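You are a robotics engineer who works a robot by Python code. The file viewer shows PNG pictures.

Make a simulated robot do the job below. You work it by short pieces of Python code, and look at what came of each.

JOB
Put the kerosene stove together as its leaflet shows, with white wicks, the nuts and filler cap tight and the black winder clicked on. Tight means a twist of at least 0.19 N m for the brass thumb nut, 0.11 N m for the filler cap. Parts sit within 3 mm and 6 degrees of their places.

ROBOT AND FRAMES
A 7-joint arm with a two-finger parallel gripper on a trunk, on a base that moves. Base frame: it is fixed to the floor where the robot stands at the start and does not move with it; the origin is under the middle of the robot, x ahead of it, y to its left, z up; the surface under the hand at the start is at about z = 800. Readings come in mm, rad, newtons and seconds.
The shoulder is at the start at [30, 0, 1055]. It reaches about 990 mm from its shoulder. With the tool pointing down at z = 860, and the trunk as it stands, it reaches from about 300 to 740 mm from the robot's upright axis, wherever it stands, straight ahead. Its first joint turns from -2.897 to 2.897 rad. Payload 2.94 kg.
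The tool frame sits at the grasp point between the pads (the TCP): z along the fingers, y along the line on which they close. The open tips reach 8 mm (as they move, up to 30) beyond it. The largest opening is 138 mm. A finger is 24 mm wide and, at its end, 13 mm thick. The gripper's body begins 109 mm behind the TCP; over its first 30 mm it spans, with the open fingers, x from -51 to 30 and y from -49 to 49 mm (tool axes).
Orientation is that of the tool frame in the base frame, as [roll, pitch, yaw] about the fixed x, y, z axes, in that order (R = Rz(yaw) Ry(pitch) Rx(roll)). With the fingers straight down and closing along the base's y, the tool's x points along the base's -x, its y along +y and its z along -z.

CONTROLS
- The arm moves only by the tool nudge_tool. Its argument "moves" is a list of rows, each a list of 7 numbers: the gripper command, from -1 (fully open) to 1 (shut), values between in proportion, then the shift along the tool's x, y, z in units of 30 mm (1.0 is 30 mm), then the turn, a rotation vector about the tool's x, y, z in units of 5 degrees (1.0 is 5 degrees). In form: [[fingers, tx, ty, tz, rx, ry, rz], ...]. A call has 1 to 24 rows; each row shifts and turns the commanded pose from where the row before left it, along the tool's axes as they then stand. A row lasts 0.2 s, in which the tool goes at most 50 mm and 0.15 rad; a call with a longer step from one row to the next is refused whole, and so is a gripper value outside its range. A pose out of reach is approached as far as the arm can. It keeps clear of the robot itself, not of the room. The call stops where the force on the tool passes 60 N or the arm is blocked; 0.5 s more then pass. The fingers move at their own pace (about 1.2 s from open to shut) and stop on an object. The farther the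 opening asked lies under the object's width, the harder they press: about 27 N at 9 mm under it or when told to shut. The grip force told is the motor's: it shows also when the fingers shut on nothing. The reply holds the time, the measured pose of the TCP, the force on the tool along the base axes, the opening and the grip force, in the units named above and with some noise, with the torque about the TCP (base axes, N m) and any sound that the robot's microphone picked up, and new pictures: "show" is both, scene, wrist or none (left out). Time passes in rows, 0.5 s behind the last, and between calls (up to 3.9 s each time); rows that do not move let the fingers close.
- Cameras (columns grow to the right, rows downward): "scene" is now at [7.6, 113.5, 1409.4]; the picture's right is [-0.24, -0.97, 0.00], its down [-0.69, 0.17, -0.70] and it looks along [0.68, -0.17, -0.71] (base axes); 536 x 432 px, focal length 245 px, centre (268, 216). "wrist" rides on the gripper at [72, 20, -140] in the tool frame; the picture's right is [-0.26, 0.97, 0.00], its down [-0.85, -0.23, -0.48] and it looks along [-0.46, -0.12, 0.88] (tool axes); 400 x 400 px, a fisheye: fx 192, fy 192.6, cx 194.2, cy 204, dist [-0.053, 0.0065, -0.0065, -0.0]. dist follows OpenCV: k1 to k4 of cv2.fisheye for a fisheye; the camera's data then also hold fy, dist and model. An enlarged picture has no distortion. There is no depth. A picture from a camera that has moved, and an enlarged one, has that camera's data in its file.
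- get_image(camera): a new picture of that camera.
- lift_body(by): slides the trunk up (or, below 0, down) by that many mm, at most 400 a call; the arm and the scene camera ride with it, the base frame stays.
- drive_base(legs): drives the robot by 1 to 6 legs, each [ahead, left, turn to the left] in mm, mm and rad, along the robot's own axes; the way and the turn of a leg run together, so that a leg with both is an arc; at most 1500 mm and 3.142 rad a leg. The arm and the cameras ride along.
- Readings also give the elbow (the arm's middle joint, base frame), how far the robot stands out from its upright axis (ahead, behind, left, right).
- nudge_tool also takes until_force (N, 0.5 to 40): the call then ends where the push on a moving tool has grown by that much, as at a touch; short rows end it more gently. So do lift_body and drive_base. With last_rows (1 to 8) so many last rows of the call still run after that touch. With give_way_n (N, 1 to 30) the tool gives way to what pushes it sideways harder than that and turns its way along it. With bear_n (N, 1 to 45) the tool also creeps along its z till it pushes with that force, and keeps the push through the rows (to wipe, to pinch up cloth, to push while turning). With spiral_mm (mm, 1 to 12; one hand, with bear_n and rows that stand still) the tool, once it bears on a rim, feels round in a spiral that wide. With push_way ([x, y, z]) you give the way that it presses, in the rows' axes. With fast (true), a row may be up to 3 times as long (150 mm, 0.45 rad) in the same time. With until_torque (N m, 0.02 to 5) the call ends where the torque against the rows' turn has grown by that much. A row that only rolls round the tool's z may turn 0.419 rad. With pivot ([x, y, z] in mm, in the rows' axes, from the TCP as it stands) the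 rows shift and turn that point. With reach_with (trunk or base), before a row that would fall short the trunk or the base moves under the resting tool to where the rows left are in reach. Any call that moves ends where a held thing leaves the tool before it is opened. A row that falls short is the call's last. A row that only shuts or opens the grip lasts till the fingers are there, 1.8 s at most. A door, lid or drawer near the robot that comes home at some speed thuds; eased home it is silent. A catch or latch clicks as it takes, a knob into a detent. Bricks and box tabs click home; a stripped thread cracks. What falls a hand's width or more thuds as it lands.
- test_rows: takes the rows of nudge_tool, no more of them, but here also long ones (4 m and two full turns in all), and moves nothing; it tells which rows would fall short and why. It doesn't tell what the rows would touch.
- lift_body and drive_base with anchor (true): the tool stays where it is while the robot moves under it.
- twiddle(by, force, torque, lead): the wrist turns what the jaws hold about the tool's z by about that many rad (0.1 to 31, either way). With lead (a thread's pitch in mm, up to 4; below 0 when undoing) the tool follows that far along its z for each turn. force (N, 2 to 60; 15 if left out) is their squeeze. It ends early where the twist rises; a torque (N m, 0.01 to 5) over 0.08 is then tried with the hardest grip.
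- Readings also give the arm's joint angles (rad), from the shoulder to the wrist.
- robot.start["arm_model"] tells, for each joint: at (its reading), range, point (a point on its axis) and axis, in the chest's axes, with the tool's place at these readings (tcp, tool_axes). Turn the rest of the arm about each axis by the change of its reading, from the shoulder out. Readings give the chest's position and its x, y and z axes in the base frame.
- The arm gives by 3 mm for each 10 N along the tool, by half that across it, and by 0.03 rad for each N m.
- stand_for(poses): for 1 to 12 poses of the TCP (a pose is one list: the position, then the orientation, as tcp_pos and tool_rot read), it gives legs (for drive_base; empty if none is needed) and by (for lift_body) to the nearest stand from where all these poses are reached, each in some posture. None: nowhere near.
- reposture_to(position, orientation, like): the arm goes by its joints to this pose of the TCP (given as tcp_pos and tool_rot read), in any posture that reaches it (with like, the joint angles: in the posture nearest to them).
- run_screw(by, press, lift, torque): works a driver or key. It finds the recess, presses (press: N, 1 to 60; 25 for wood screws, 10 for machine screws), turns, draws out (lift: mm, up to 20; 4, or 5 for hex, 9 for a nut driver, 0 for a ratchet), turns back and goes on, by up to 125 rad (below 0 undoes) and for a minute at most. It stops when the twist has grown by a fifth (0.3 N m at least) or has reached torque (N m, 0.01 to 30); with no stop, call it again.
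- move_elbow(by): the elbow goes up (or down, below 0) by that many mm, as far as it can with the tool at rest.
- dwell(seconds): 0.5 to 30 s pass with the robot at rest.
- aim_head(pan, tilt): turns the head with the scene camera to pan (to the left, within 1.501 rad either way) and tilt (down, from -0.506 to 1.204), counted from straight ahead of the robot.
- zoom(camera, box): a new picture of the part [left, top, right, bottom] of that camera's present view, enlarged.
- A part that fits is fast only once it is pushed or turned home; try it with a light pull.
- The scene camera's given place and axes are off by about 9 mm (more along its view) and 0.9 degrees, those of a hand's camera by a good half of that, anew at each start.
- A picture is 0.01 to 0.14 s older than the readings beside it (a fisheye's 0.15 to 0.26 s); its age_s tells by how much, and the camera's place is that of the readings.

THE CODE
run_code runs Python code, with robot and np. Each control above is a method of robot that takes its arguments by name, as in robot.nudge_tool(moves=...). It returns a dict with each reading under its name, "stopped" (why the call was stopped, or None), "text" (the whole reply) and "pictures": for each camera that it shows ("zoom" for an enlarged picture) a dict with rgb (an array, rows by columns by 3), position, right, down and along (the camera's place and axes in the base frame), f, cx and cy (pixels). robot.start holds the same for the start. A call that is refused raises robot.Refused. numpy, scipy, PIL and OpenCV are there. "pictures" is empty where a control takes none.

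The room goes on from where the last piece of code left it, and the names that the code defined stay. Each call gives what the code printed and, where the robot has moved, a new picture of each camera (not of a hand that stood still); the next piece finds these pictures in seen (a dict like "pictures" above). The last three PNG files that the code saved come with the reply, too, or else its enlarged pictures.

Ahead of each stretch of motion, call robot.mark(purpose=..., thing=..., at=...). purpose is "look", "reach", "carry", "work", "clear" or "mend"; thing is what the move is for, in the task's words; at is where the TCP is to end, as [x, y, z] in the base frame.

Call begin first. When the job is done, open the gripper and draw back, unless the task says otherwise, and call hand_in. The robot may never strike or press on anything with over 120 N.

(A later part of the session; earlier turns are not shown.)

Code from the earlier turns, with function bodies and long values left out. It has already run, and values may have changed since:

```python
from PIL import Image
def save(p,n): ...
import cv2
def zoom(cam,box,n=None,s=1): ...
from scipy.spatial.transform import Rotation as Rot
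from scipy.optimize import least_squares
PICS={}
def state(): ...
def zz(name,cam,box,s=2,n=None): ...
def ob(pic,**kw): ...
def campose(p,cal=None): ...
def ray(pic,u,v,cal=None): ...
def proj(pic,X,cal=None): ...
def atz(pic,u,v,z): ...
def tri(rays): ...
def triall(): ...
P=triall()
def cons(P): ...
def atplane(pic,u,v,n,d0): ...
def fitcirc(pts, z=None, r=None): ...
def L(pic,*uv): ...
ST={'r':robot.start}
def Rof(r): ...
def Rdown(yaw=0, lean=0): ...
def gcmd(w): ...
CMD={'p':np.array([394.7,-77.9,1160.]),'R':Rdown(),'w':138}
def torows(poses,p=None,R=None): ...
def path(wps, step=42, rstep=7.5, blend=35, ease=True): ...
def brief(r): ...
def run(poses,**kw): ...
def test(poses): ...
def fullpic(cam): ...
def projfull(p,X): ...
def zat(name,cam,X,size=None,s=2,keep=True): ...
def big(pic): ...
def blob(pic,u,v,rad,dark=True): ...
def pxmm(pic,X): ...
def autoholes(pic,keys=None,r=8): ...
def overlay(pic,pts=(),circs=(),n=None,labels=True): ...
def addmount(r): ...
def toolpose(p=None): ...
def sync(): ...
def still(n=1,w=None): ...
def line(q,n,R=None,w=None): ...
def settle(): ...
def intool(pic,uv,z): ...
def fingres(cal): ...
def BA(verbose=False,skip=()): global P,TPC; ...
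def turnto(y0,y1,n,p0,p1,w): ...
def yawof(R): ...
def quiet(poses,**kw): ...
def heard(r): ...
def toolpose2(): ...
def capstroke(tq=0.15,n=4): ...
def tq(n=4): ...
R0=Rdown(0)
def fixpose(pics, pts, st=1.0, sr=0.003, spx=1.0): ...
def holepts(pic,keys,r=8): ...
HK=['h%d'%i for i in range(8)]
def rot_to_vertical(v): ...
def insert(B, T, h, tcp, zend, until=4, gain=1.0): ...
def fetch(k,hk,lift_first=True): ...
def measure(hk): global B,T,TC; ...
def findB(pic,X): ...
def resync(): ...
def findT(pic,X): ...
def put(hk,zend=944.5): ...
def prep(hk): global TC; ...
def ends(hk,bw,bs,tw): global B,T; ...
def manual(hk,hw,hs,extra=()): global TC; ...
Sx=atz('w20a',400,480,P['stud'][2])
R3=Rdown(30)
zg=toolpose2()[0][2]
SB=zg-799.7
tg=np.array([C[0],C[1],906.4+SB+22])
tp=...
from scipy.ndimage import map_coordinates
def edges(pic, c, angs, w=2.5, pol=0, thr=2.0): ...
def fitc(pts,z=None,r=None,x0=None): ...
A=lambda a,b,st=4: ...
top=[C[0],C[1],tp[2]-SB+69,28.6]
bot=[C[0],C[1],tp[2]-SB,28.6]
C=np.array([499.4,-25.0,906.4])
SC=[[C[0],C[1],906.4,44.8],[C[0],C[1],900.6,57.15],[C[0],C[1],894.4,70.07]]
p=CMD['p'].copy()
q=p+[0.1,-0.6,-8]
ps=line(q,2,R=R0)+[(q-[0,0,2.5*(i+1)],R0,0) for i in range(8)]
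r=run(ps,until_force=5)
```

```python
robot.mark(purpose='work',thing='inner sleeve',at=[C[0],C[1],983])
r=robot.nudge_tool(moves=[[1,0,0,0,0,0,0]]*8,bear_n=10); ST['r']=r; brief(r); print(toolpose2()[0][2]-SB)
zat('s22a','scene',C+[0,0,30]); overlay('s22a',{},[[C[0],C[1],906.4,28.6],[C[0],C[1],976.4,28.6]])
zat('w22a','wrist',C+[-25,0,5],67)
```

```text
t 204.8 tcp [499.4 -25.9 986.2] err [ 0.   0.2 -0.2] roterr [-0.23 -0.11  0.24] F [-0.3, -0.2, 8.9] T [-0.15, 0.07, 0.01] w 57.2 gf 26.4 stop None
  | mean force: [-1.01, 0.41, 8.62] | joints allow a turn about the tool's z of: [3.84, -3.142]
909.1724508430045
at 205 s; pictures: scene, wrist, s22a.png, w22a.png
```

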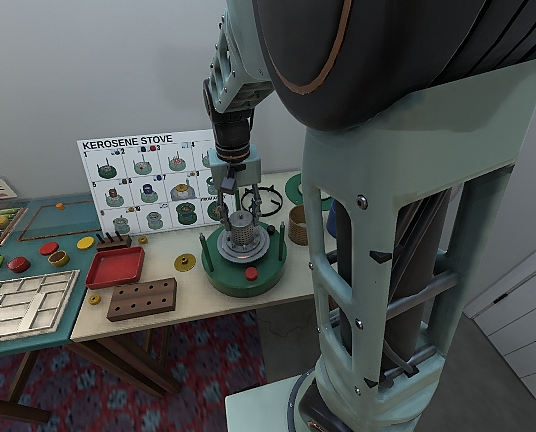

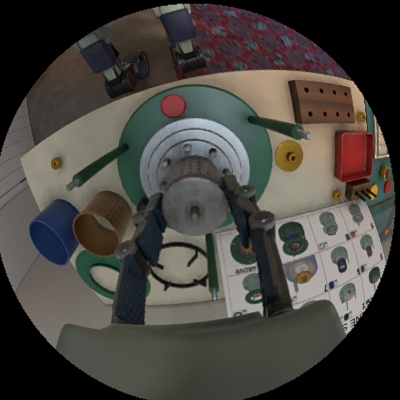

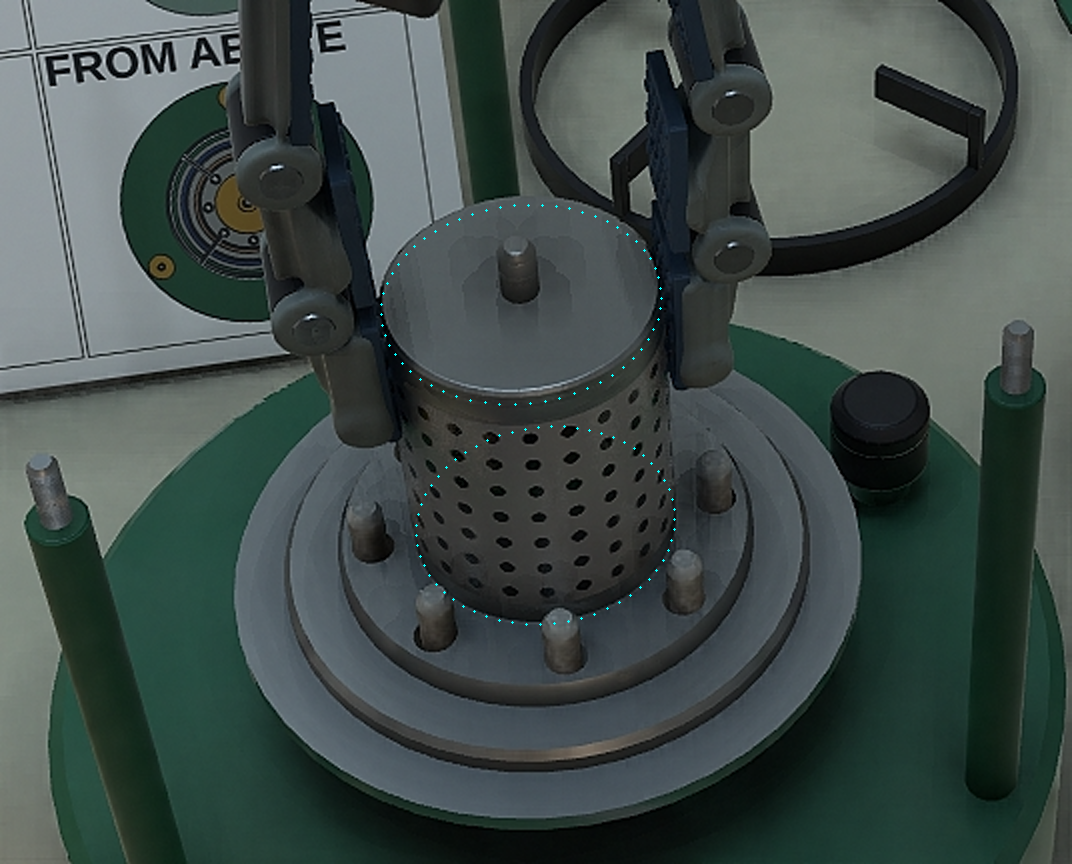

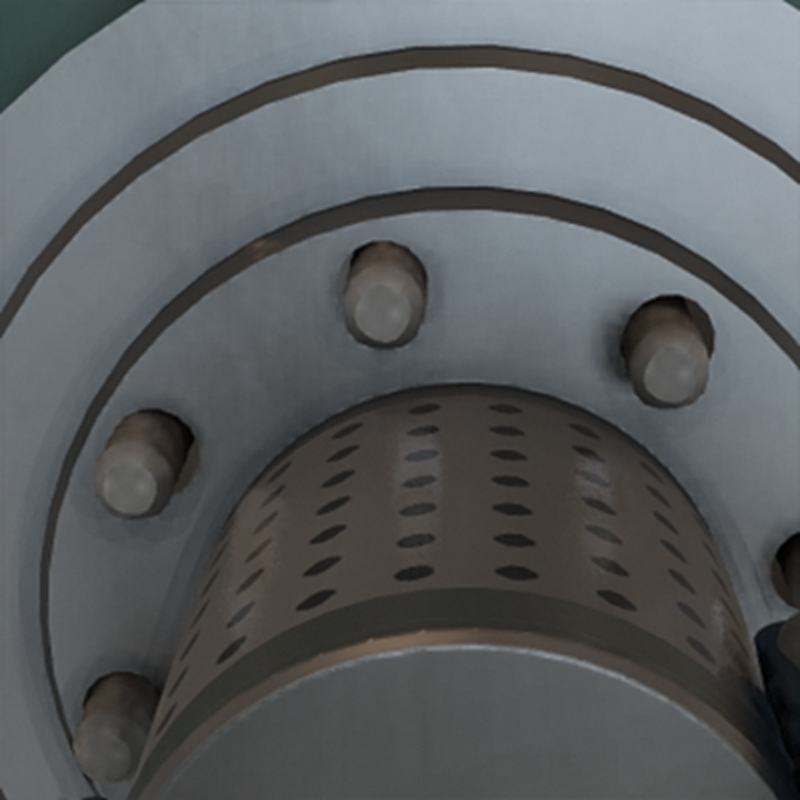

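```python
def fixstove(pics,use=(0,1,2),st=1.0,sr=0.002,extra=()):
    E=[]
    for n in pics:
        for i in use:
            a=A(0,360) if i==2 else A(110,250)
            E+=[(e,SC[i]) for e in edges(n,SC[i],a,pol=1)]
    E+=list(extra)
    base={n:(np.array(PICS[n].setdefault('pos0',np.array(PICS[n]['position'],float))),PICS[n].setdefault('ax0',np.array([PICS[n][k] for k in('right','down','along')],float))) for n in pics}
    def ap(x):
        Q=Rot.from_rotvec(x[3:]).as_matrix()
        for n in pics:
            PICS[n]['position']=base[n][0]+x[:3]; PICS[n]['right'],PICS[n]['down'],PICS[n]['along']=base[n][1]@Q.T
    def f(x):
        ap(x); return np.r_[[(np.linalg.norm(atz(*e,c[2])[:2]-c[:2])-c[3])/0.25 for e,c in E],x[:3]/st,x[3:]/sr]
    s=least_squares(f,np.zeros(6),x_scale=[1,1,1,.003,.003,.003],loss='soft_l1'); s=least_squares(f,s.x,x_scale=[1,1,1,.003,.003,.003],loss='cauchy'); ap(s.x)
    print('fix',pics[0],s.x[:3],np.degrees(s.x[3:]),'in',int((np.abs(s.fun[:-6])<1.5).sum()),len(E))
zat('w22b','wrist',C+[0,0,40],120)
fixstove(['w22a','w22b'])
s=zat('s22b','scene',C+[-20,0,5],40)
print(toolpose(PICS['w22b'])[0])
for z in (906.4,908,909.5): print(z,fitcirc(L('w22a',(470,383),(380,397),(560,397),(300,438),(640,440)),z=z,r=28.6)[0])
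overlay('w22b',{},SC)
im=big('s22b').astype(float); Image.fromarray(np.clip(im*2.2,0,255).astype(np.uint8)).save('s22b.png')
```

```text
fix w22a [-0.57  0.17 -0.09] [ 0.15 -0.03  0.  ] in 157 163
[499.24 -25.51 984.99]
906.4 [500.14 -24.62 906.4   28.6 ]
908 [499.78 -24.53 908.    28.6 ]
909.5 [499.44 -24.45 909.5   28.6 ]
at 205 s; pictures: w22b.png, s22b.png
```

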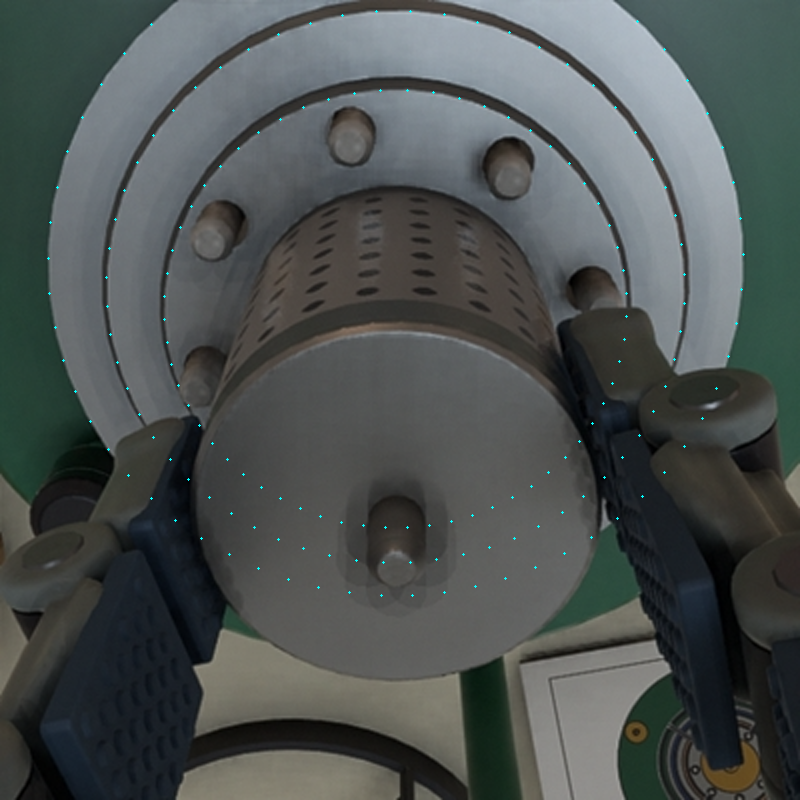

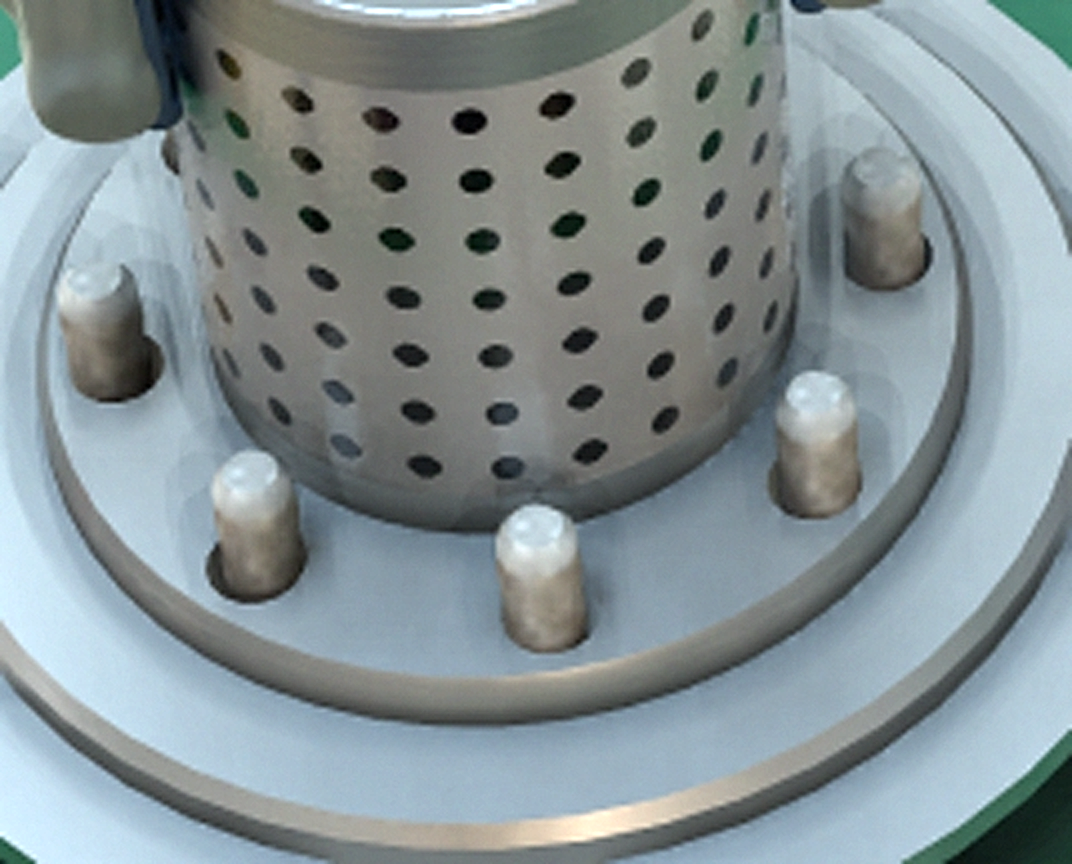

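```python
pts=L('s22b',(470,533),(390,524),(320,497),(620,508),(700,462),(760,400),(240,425))
for z in (906.4,907,908,909.5): print(z,fitcirc(pts,z=z,r=28.6)[0])
print(tri([ray('w22b',397,568),ray('s22a',515,245)]))
print(tri([ray('w20a',400,480),ray('s20b',551,365)]), 'bottom on table', fitcirc(L('s20b',(520,685),(440,662),(595,662),(395,605))+L('w20a',(398,163),(330,180),(470,182)),r=28.6))
print('bottom now',fitcirc(pts+L('w22a',(470,383),(380,397),(560,397),(300,438),(640,440)),r=28.6))
```

```text
906.4 [500.01 -24.81 906.4   28.6 ]
907 [499.54 -24.77 907.    28.6 ]
908 [498.76 -24.71 908.    28.6 ]
909.5 [497.58 -24.62 909.5   28.6 ]
(array([500.11, -24.97, 991.73]), [np.float64(0.03274389169076675), np.float64(0.03274389169076947)])
(array([ 416.18, -196.36,  883.81]), [np.float64(0.21649732052693643), np.float64(0.21649732052702528)]) bottom on table (array([ 416.46, -197.17,  798.4 ,   28.6 ]), np.float64(0.4405054800369115))
bottom now (array([515.82, -26.79, 833.48,  28.6 ]), np.float64(16.930032112589444))
at 205 s; pictures: none, as the robot has not moved
```

```python
CMD.update(p=toolpose(PICS['w22b'])[0]-[0,0,2.6],R=R0,w=0)
p=CMD['p']+[0,0,2.6]
robot.mark(purpose='clear',thing='inner sleeve',at=list(p+[0,0,60]))
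run([(p,R0,0),(p,R0,74)])
br=fitcirc(L('s0d',(152,430),(523,455),(320,319),(370,555))+L('w0d',(318,640),(592,655),(455,536),(460,764)))[0]; print(br)
R5=Rdown(57)
robot.mark(purpose='reach',thing='middle sleeve',at=[br[0],br[1],880])
ps=path([(p+[0,0,62],R0,78),([540,-130,1055],Rdown(30),105),([br[0],br[1],1000],R5,120),([br[0],br[1],935],R5,120)],blend=35)
run(ps); settle()
zat('w23a','wrist',br[:3]-[0,0,10],130); overlay('w23a',{},[br])
zat('s23a','scene',br[:3]); overlay('s23a',{},[br])
zat('s23b','scene',C+[0,0,30]); overlay('s23b',{},[[C[0],C[1],906.4,28.6]])
```

```text
t 205.5 tcp [499.5 -25.4 983.1] err [ 0.26  0.11 -1.89] roterr [-0.09  0.29 -0.03] F [-0.2, -0.4, 0.3] T [0.0, 0.0, -0.05] w 74.2 gf 0.0 stop None
  | joints allow a turn about the tool's z of: [3.84, -3.142]
[ 563.44 -226.01  880.76   50.66]
t 208.4 tcp [ 563.7 -224.9  933.7] err [ 0.26  1.11 -1.3 ] roterr [ 0.15  0.01 -0.13] F [-0.8, -0.1, 0.0] T [-0.02, 0.0, -0.02] w 119.8 gf 0.1 stop None
  | joints allow a turn about the tool's z of: [5.061, -1.745]
at [ 564.23 -226.85  933.3 ] rot [ 0.05 -0.11 -0.29] F [0.8, 0.0, 0.2] T [0.0, -0.03, 0.02] w 119.8
at 209 s; pictures: scene, wrist, w23a.png, s23a.png, s23b.png
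```

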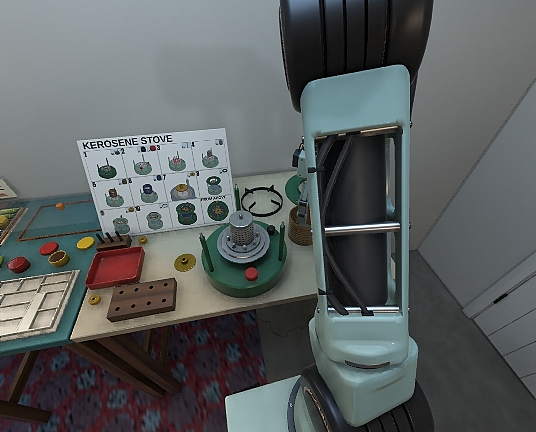

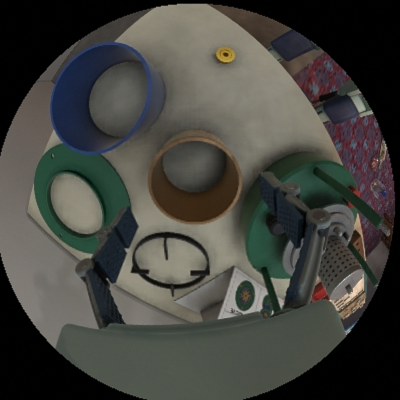

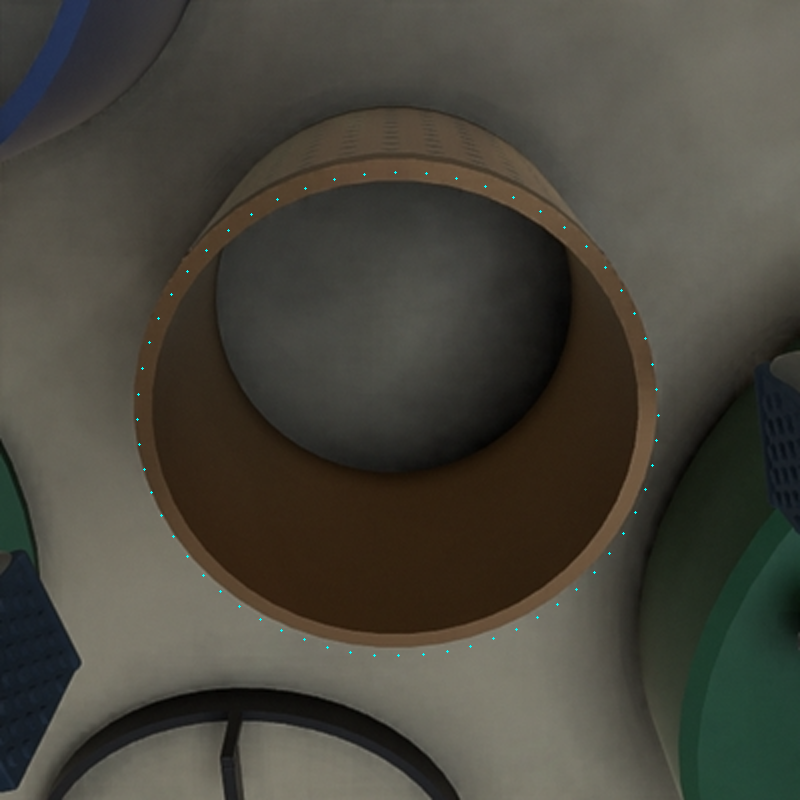

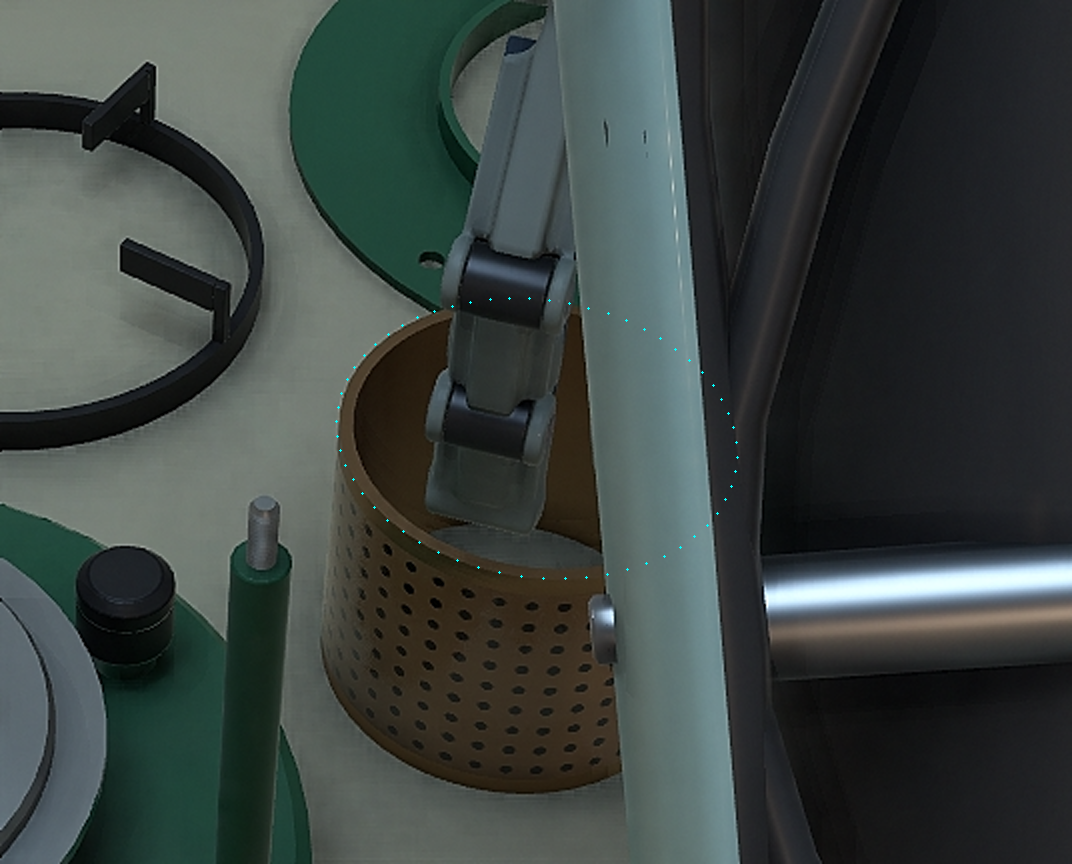

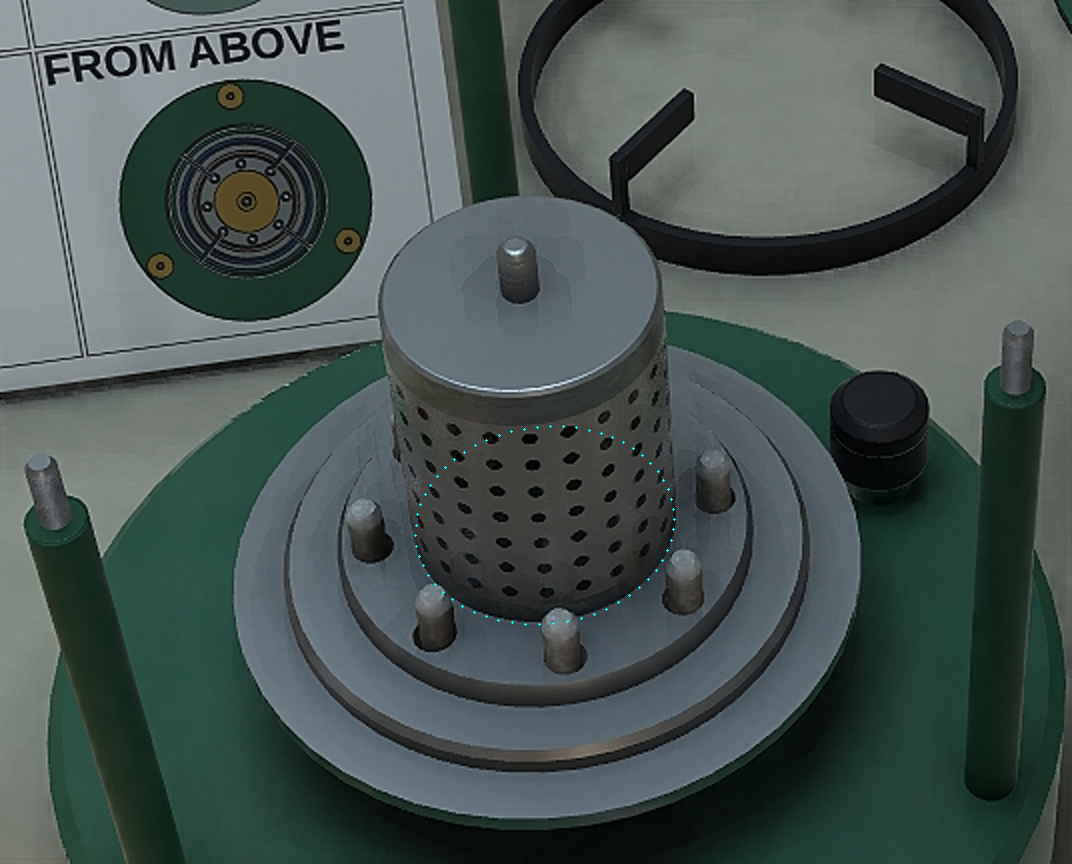

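```python
for z in (878,880,882):
    o=fitcirc(L('w23a',(135,410),(657,405),(396,157),(396,647),(200,243),(595,243),(205,573),(590,570)),z=z)[0]
    i=fitcirc(L('w23a',(153,410),(639,405),(396,181),(396,633)),z=z)[0]; print(o,i)
print('bottom inner',fitcirc(L('w23a',(217,300),(572,295),(395,472),(270,420),(520,420)),z=798.7)[0],'bottom outer',fitcirc(L('w23a',(395,106),(310,127),(480,127),(260,160),(530,160)),z=798.7)[0])
zat('w23b','wrist',[553,-371,860],120); zat('w23c','wrist',[765,-348,805],110); zat('w23d','wrist',[748,-131,810],90)
```

```text
[ 562.89 -226.73  878.     51.52] [ 562.83 -226.87  878.     47.71]
[ 562.27 -227.29  880.     50.98] [ 562.2  -227.43  880.     47.21]
[ 561.64 -227.85  882.     50.44] [ 561.58 -227.98  882.     46.7 ]
bottom inner [ 561.87 -227.95  798.7    46.79] bottom outer [ 562.95 -226.99  798.7    51.56]
at 209 s; pictures: w23b.png, w23c.png, w23d.png
```

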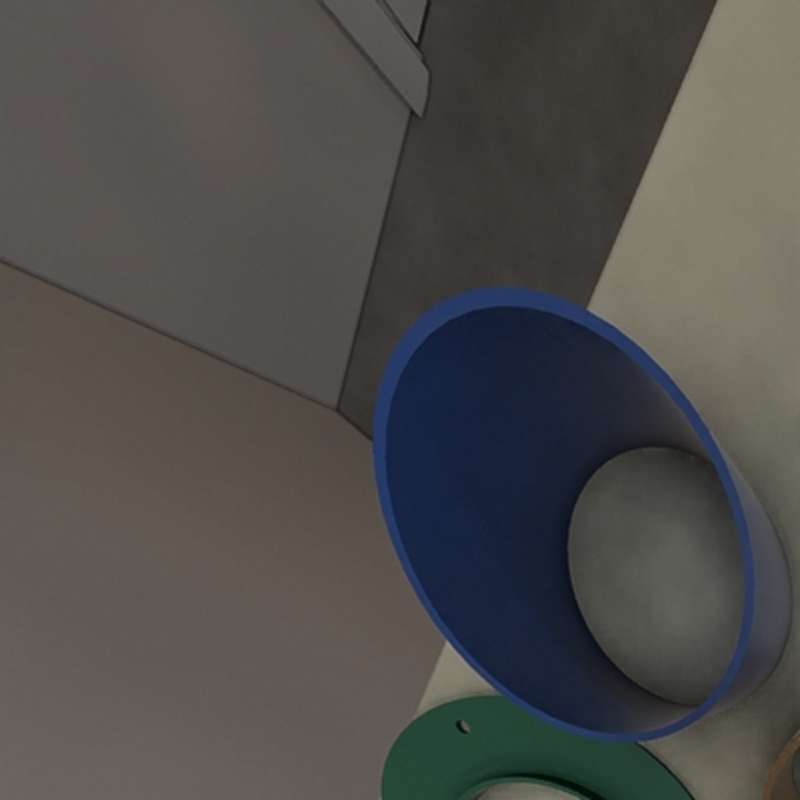

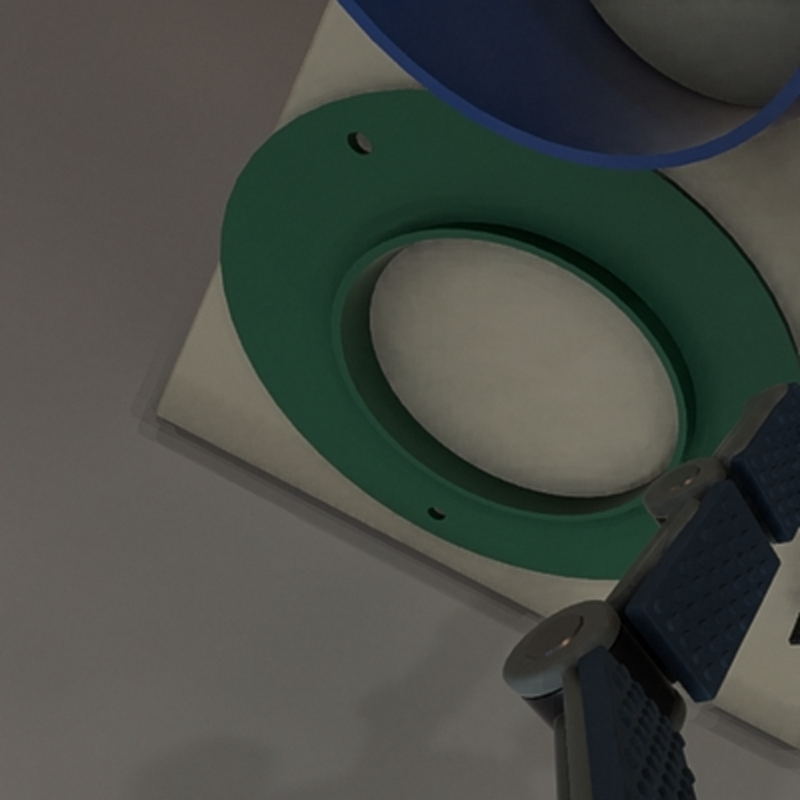

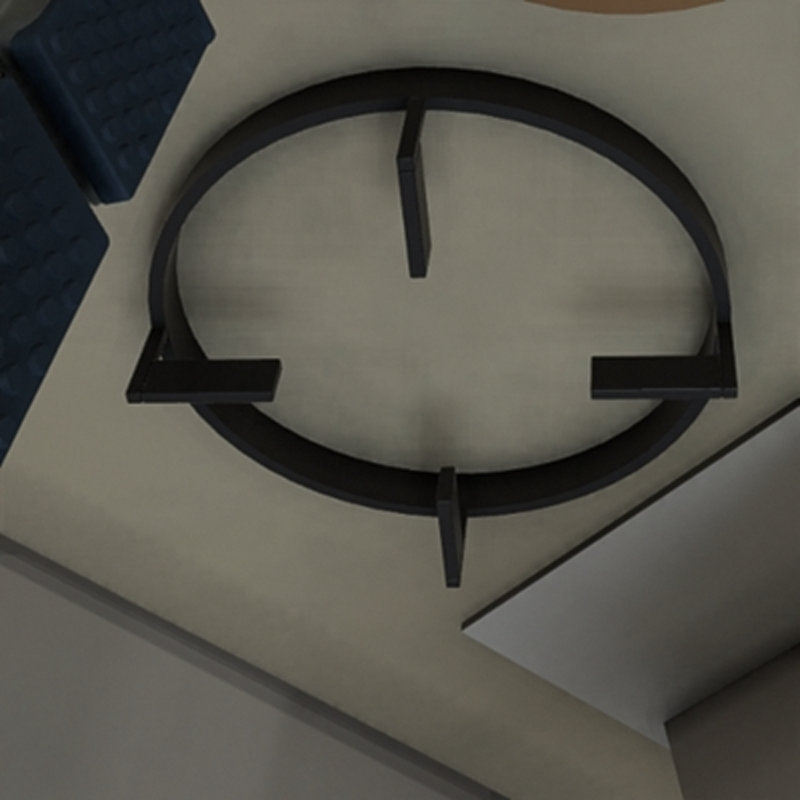

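```python
sync()
q=np.array([562.3,-227.3,880.])
run(path([(q,R5,118)],step=28))
r=run(still(1,0)); zg=toolpose2()[0][2]; SB=zg-798.8; print(SB)
robot.mark(purpose='carry',thing='middle sleeve',at=[C[0],C[1],900.6+SB])
tg=np.array([C[0],C[1],925+SB])
ps=path([(q+[0,0,130],R5,None),([548,-175,1104],R5,None),([C[0]+1,C[1]-4,1108],R5,None),(tg+[0,0,50],R5,None),(tg,R5,None)],blend=35)
if r['grip_width']>95:
    run(ps); settle()
    zat('w24a','wrist',C+[0,0,40],150); zat('s24a','scene',C+[0,0,45],100)
    tp=toolpose()[0]
    for n in ('w24a','s24a'): overlay(n,{},SC[1:]+[[C[0],C[1],tp[2]-SB,51],[C[0],C[1],tp[2]-SB+81.2,51]])
```

```text
t 210.1 tcp [ 559.  -227.4  879.7] err [-3.3 -0.1 -0.3] roterr [0.16 0.14 0.22] F [-0.1, 0.1, 0.3] T [0.02, -0.03, -0.01] w 118.3 gf 0.1 stop None
  | joints allow a turn about the tool's z of: [5.061, -2.618]
t 211.2 tcp [ 559.1 -227.4  880. ] err [-3.2 -0.1  0. ] roterr [0.23 0.03 0.22] F [0.4, 1.1, 0.4] T [0.04, 0.0, -0.02] w 100.8 gf 26.6 stop None
  | mean force: [-0.01, -0.22, -0.01] | joints allow a turn about the tool's z of: [5.061, -2.618]
80.9448703606447
t 214.4 tcp [ 497.6  -24.4 1004.3] err [-1.8   0.6  -1.64] roterr [0.23 0.03 0.22] F [0.8, 0.5, -1.2] T [0.01, 0.01, 0.0] w 100.8 gf 26.3 stop None
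  | joints allow a turn about the tool's z of: [4.887, -2.094]
at [ 496.68  -25.3  1004.91] rot [ 0.06 -0.02  0.13] F [0.6, -0.4, -1.4] T [-0.01, -0.01, 0.0] w 100.8
at 215 s; pictures: scene, wrist, w24a.png, s24a.png
```

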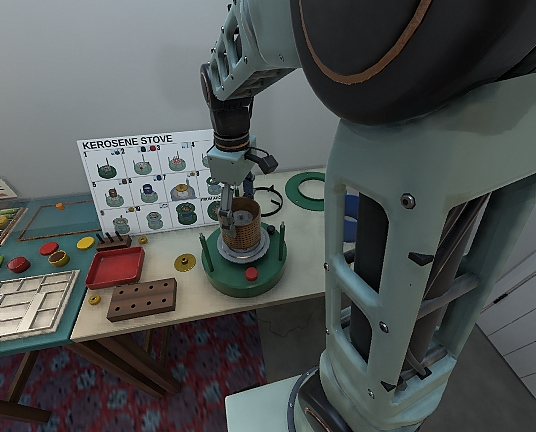

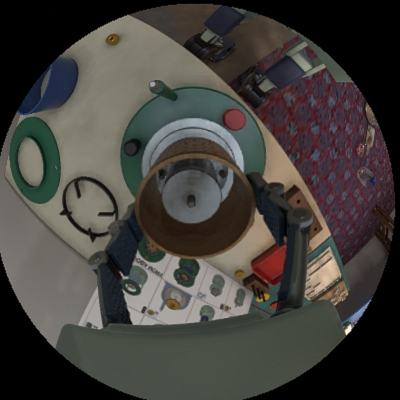

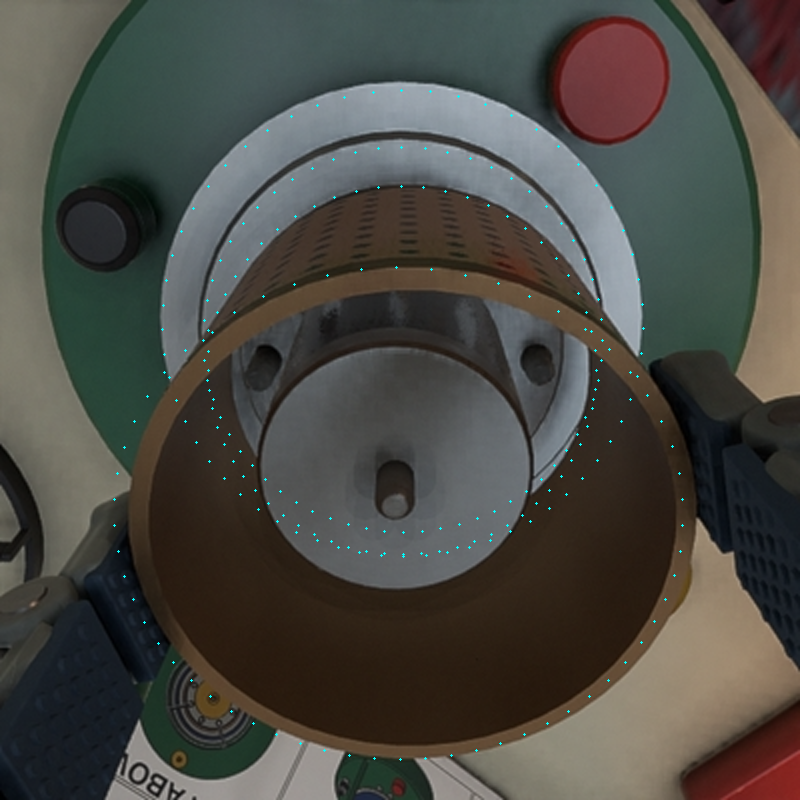

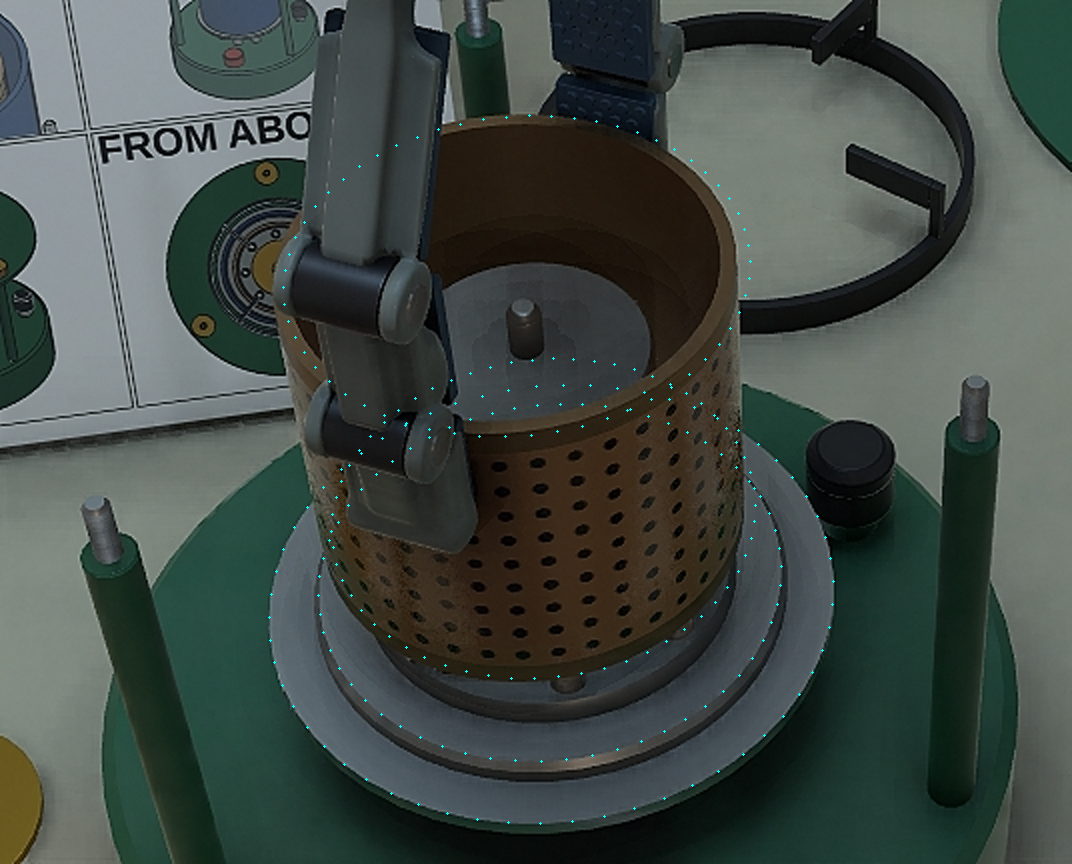

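```python
def camaz(n):
    c=campose(PICS[n])[0]; return np.degrees(np.arctan2(c[1]-C[1],c[0]-C[0]))
a=camaz('w24a'); print(a)
ex=[(e,SC[2]) for e in edges('w24a',SC[2],A(a-100,a+100,3),w=4,pol=1)]+[(e,SC[1]) for e in edges('w24a',SC[1],A(a-70,a+70,3),w=4,pol=1)]
ex+=[(('w24a',u,v),[500.1,-24.9,991.7,0]) for u,v in [(395,504)]]*4
fixstove(['w24a'],use=(),extra=ex,st=1.3)
tp,tR=toolpose(PICS['w24a']); print(tp)
tw=L('w24a',(130,500),(696,500),(400,267),(400,759),(200,347),(620,345),(210,700),(600,700))
ts=L('s24a',(737,270),(520,114),(540,430),(660,150),(680,375),(281,300))
print('top',fitcirc(tw,r=50.9),fitcirc(tw+ts,z=None,r=50.9) if 0 else '')
top=fitc(tw,r=50.9,x0=[C[0],C[1],1005,51])[0]; print(top)
e=edges('w24a',top,A(a-60,a+60),w=1.5)+edges('w24a',top,A(a+150,a+210),w=1.5); top=fitc(e,r=50.9,x0=top); print(top); top=top[0]
print('top scene',fitc(ts,z=top[2],r=50.9,x0=top))
bot=[top[0],top[1],top[2]-81.2,50.9]
print('bot w',fitc(edges('w24a',bot,A(a-50,a+50),w=3.5),z=bot[2],r=50.9,x0=bot),'bot s',fitc(edges('s24a',bot,A(100,260),w=3.5),z=bot[2],r=50.9,x0=bot))
for n in ('w24a','s24a'): overlay(n,{},SC[1:]+[top,bot])
```

```text
-139.43609930647017
fix w24a [2.39 2.19 1.12] [-0.14  0.31  0.  ] in 114 116
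[ 498.3   -23.46 1005.6 ]
top (array([ 499.37,  -21.81, 1007.09,   50.9 ]), np.float64(1.456721149145018)) 
[ 499.22  -21.71 1006.86   50.9 ]
(array([ 499.24,  -21.45, 1005.65,   50.9 ]), 37, 44)
top scene (array([ 499.97,  -22.5 , 1005.65,   50.9 ]), 3, 6)
bot w (array([498.89, -22.13, 924.45,  50.9 ]), 25, 25) bot s (array([498.64, -22.45, 924.45,  50.9 ]), 25, 36)
at 215 s; pictures: w24a.png, s24a.png
```

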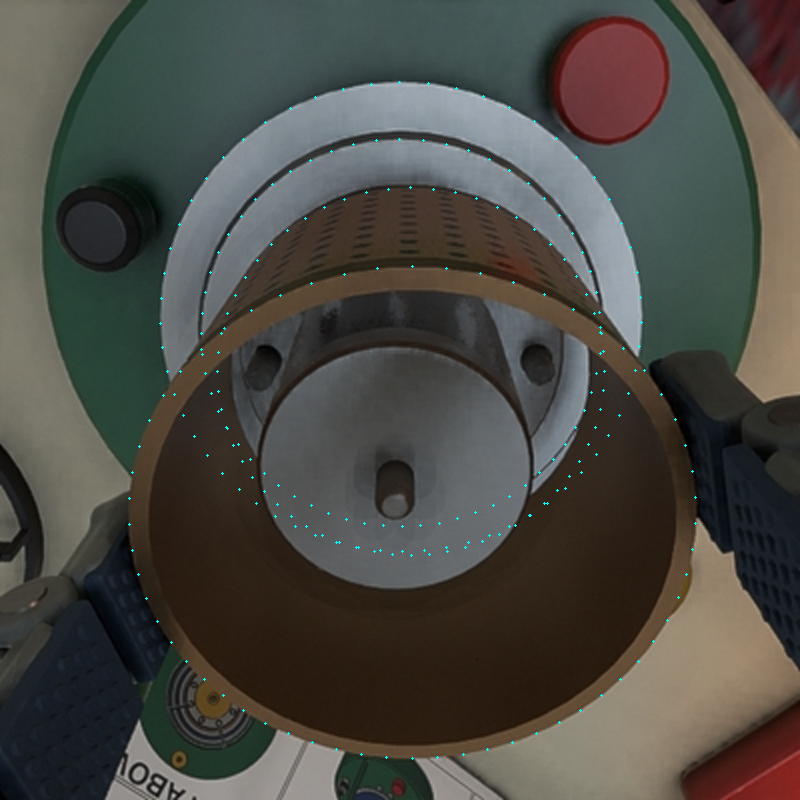

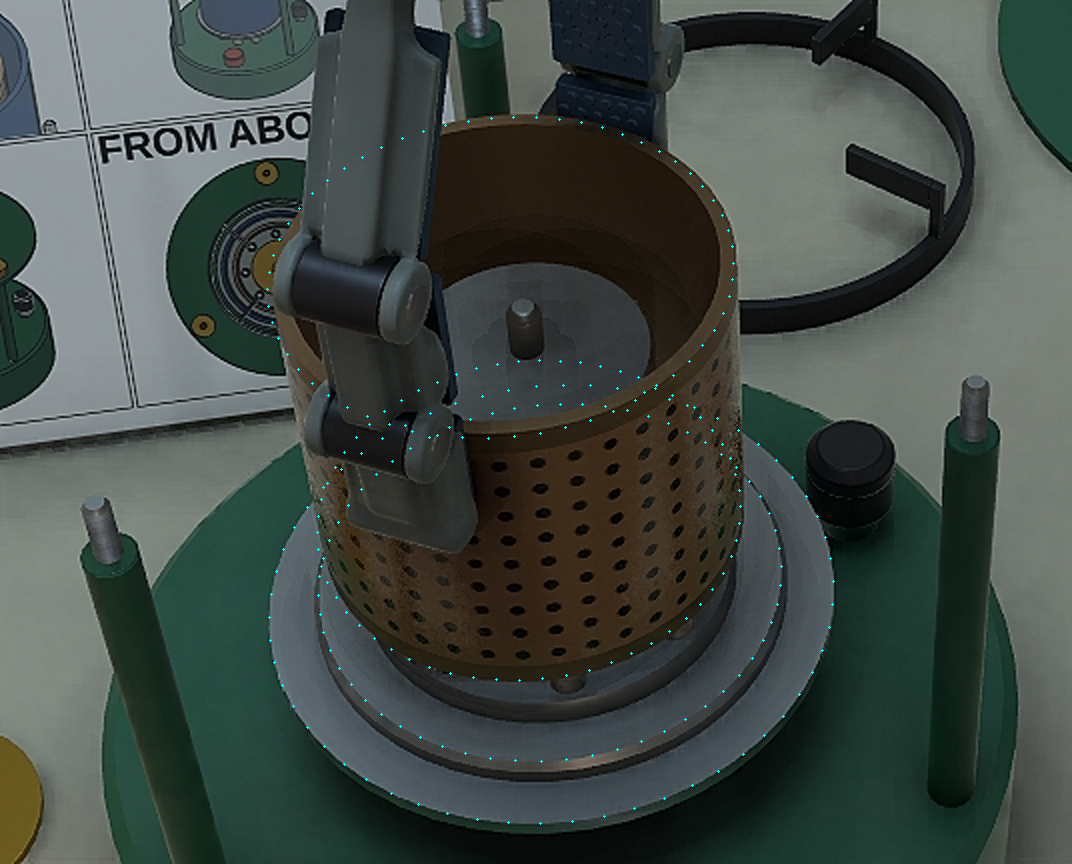

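```python
CMD['p']=tp.copy()
q=tp+[0.6,-2.7,-9]
ps=line(q,2)+[(q-[0,0,2.5*(i+1)],R5,0) for i in range(9)]
r=run(ps,until_force=5); print(toolpose2()[0],toolpose2()[0][2]-SB)
zat('s25a','scene',C+[0,0,45],100); overlay('s25a',{},[[C[0],C[1],900.6,50.9],[C[0],C[1],981.8,50.9]])
```

```text
t 217.4 tcp [497.  -26.9 981.3] err [-1.9  -0.74  7.2 ] roterr [0.23 0.03 0.22] F [-0.7, 0.1, 0.0] T [0.03, 0.01, 0.0] w 100.8 gf 26.8 stop stopped in row 10: the force on the tool changed by as much as was asked; the commanded pose now lies on the row's line, as far along as the tool got
  | joints allow a turn about the tool's z of: [4.014, -2.094] | stopped in row 10: the force on the tool changed by as much as was asked; the commanded pose now lies on the row's line, as far along as the tool got
[497.32 -27.15 981.41] 900.4698853081512
at 217 s; pictures: scene, wrist, s25a.png
```

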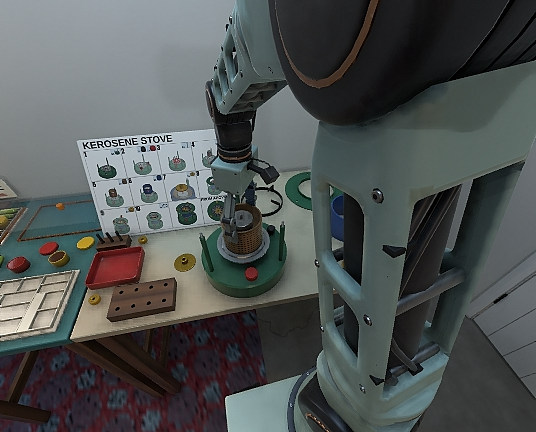

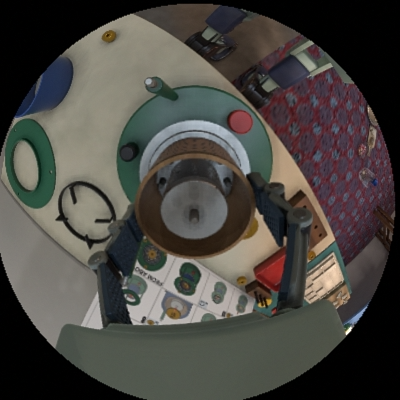

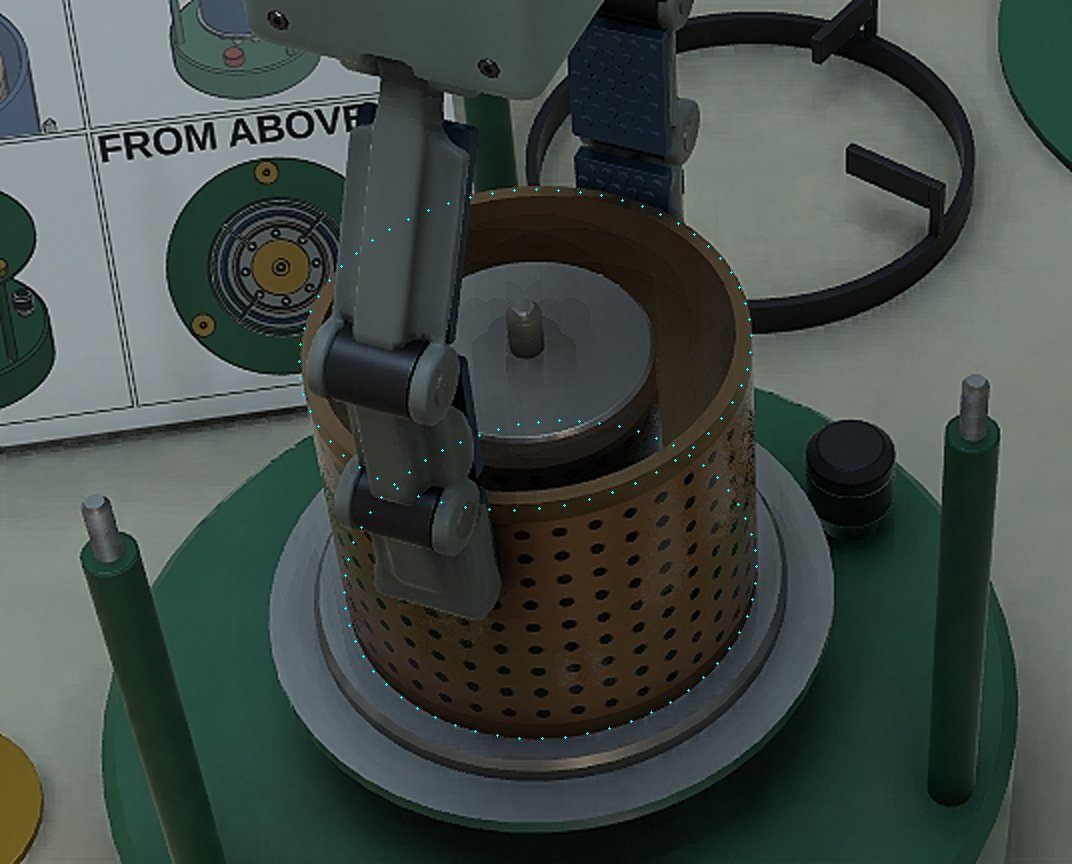

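```python
bl=fitc(L('w23b',(374,450),(510,288),(754,590),(630,742),(410,333),(680,388),(440,643))+L('s0d',(609,305),(790,214),(905,496),(1071,352),(1060,440),(700,440)),x0=[553,-371,890,63]); print(bl); bl=bl[0]
p=np.array([498.3,-26.6,981.5]); CMD.update(p=p.copy(),R=R5,w=0)
robot.mark(purpose='clear',thing='middle sleeve',at=list(p+[0,0,60]))
run([(p,R5,118)])
robot.mark(purpose='reach',thing='outer sleeve',at=[bl[0],bl[1],882])
ps=path([(p+[0,0,66],R5,120),([530,-200,1045],R5,138),([bl[0],bl[1],990],R5,138),([bl[0],bl[1],925],R5,138)],blend=40)
run(ps); settle()
zat('w26a','wrist',bl[:3]-[0,0,10],160); overlay('w26a',{},[bl])
zat('w26b','wrist',[765,-348,805],110);
zat('s26a','scene',C+[0,0,45],100); overlay('s26a',{},[[C[0],C[1],900.6,50.9],[C[0],C[1],981.8,50.9]])
```

```text
(array([ 552.56, -372.65,  890.9 ,   63.85]), 8, 13)
t 218.2 tcp [499.2 -26.2 981.7] err [0.9 0.4 0.2] roterr [0.23 0.03 0.22] F [0.5, -0.2, -0.5] T [0.03, -0.02, 0.0] w 118.1 gf 0.0 stop None
  | mean force: [-0.2, 0.07, -0.39] | joints allow a turn about the tool's z of: [4.014, -2.094]
t 221.3 tcp [ 552.4 -372.7  925.4] err [-0.16 -0.05  0.4 ] roterr [0.16 0.14 0.33] F [0.1, -0.7, -0.2] T [0.01, -0.03, 0.0] w 136.9 gf 0.1 stop None
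  | joints allow a turn about the tool's z of: [5.236, -2.269]
at [ 552.39 -372.81  925.56] rot [0.14 0.11 0.23] F [-0.5, 0.4, -0.3] T [0.01, 0.02, 0.01] w 136.9
at 222 s; pictures: scene, wrist, w26a.png, w26b.png, s26a.png
```

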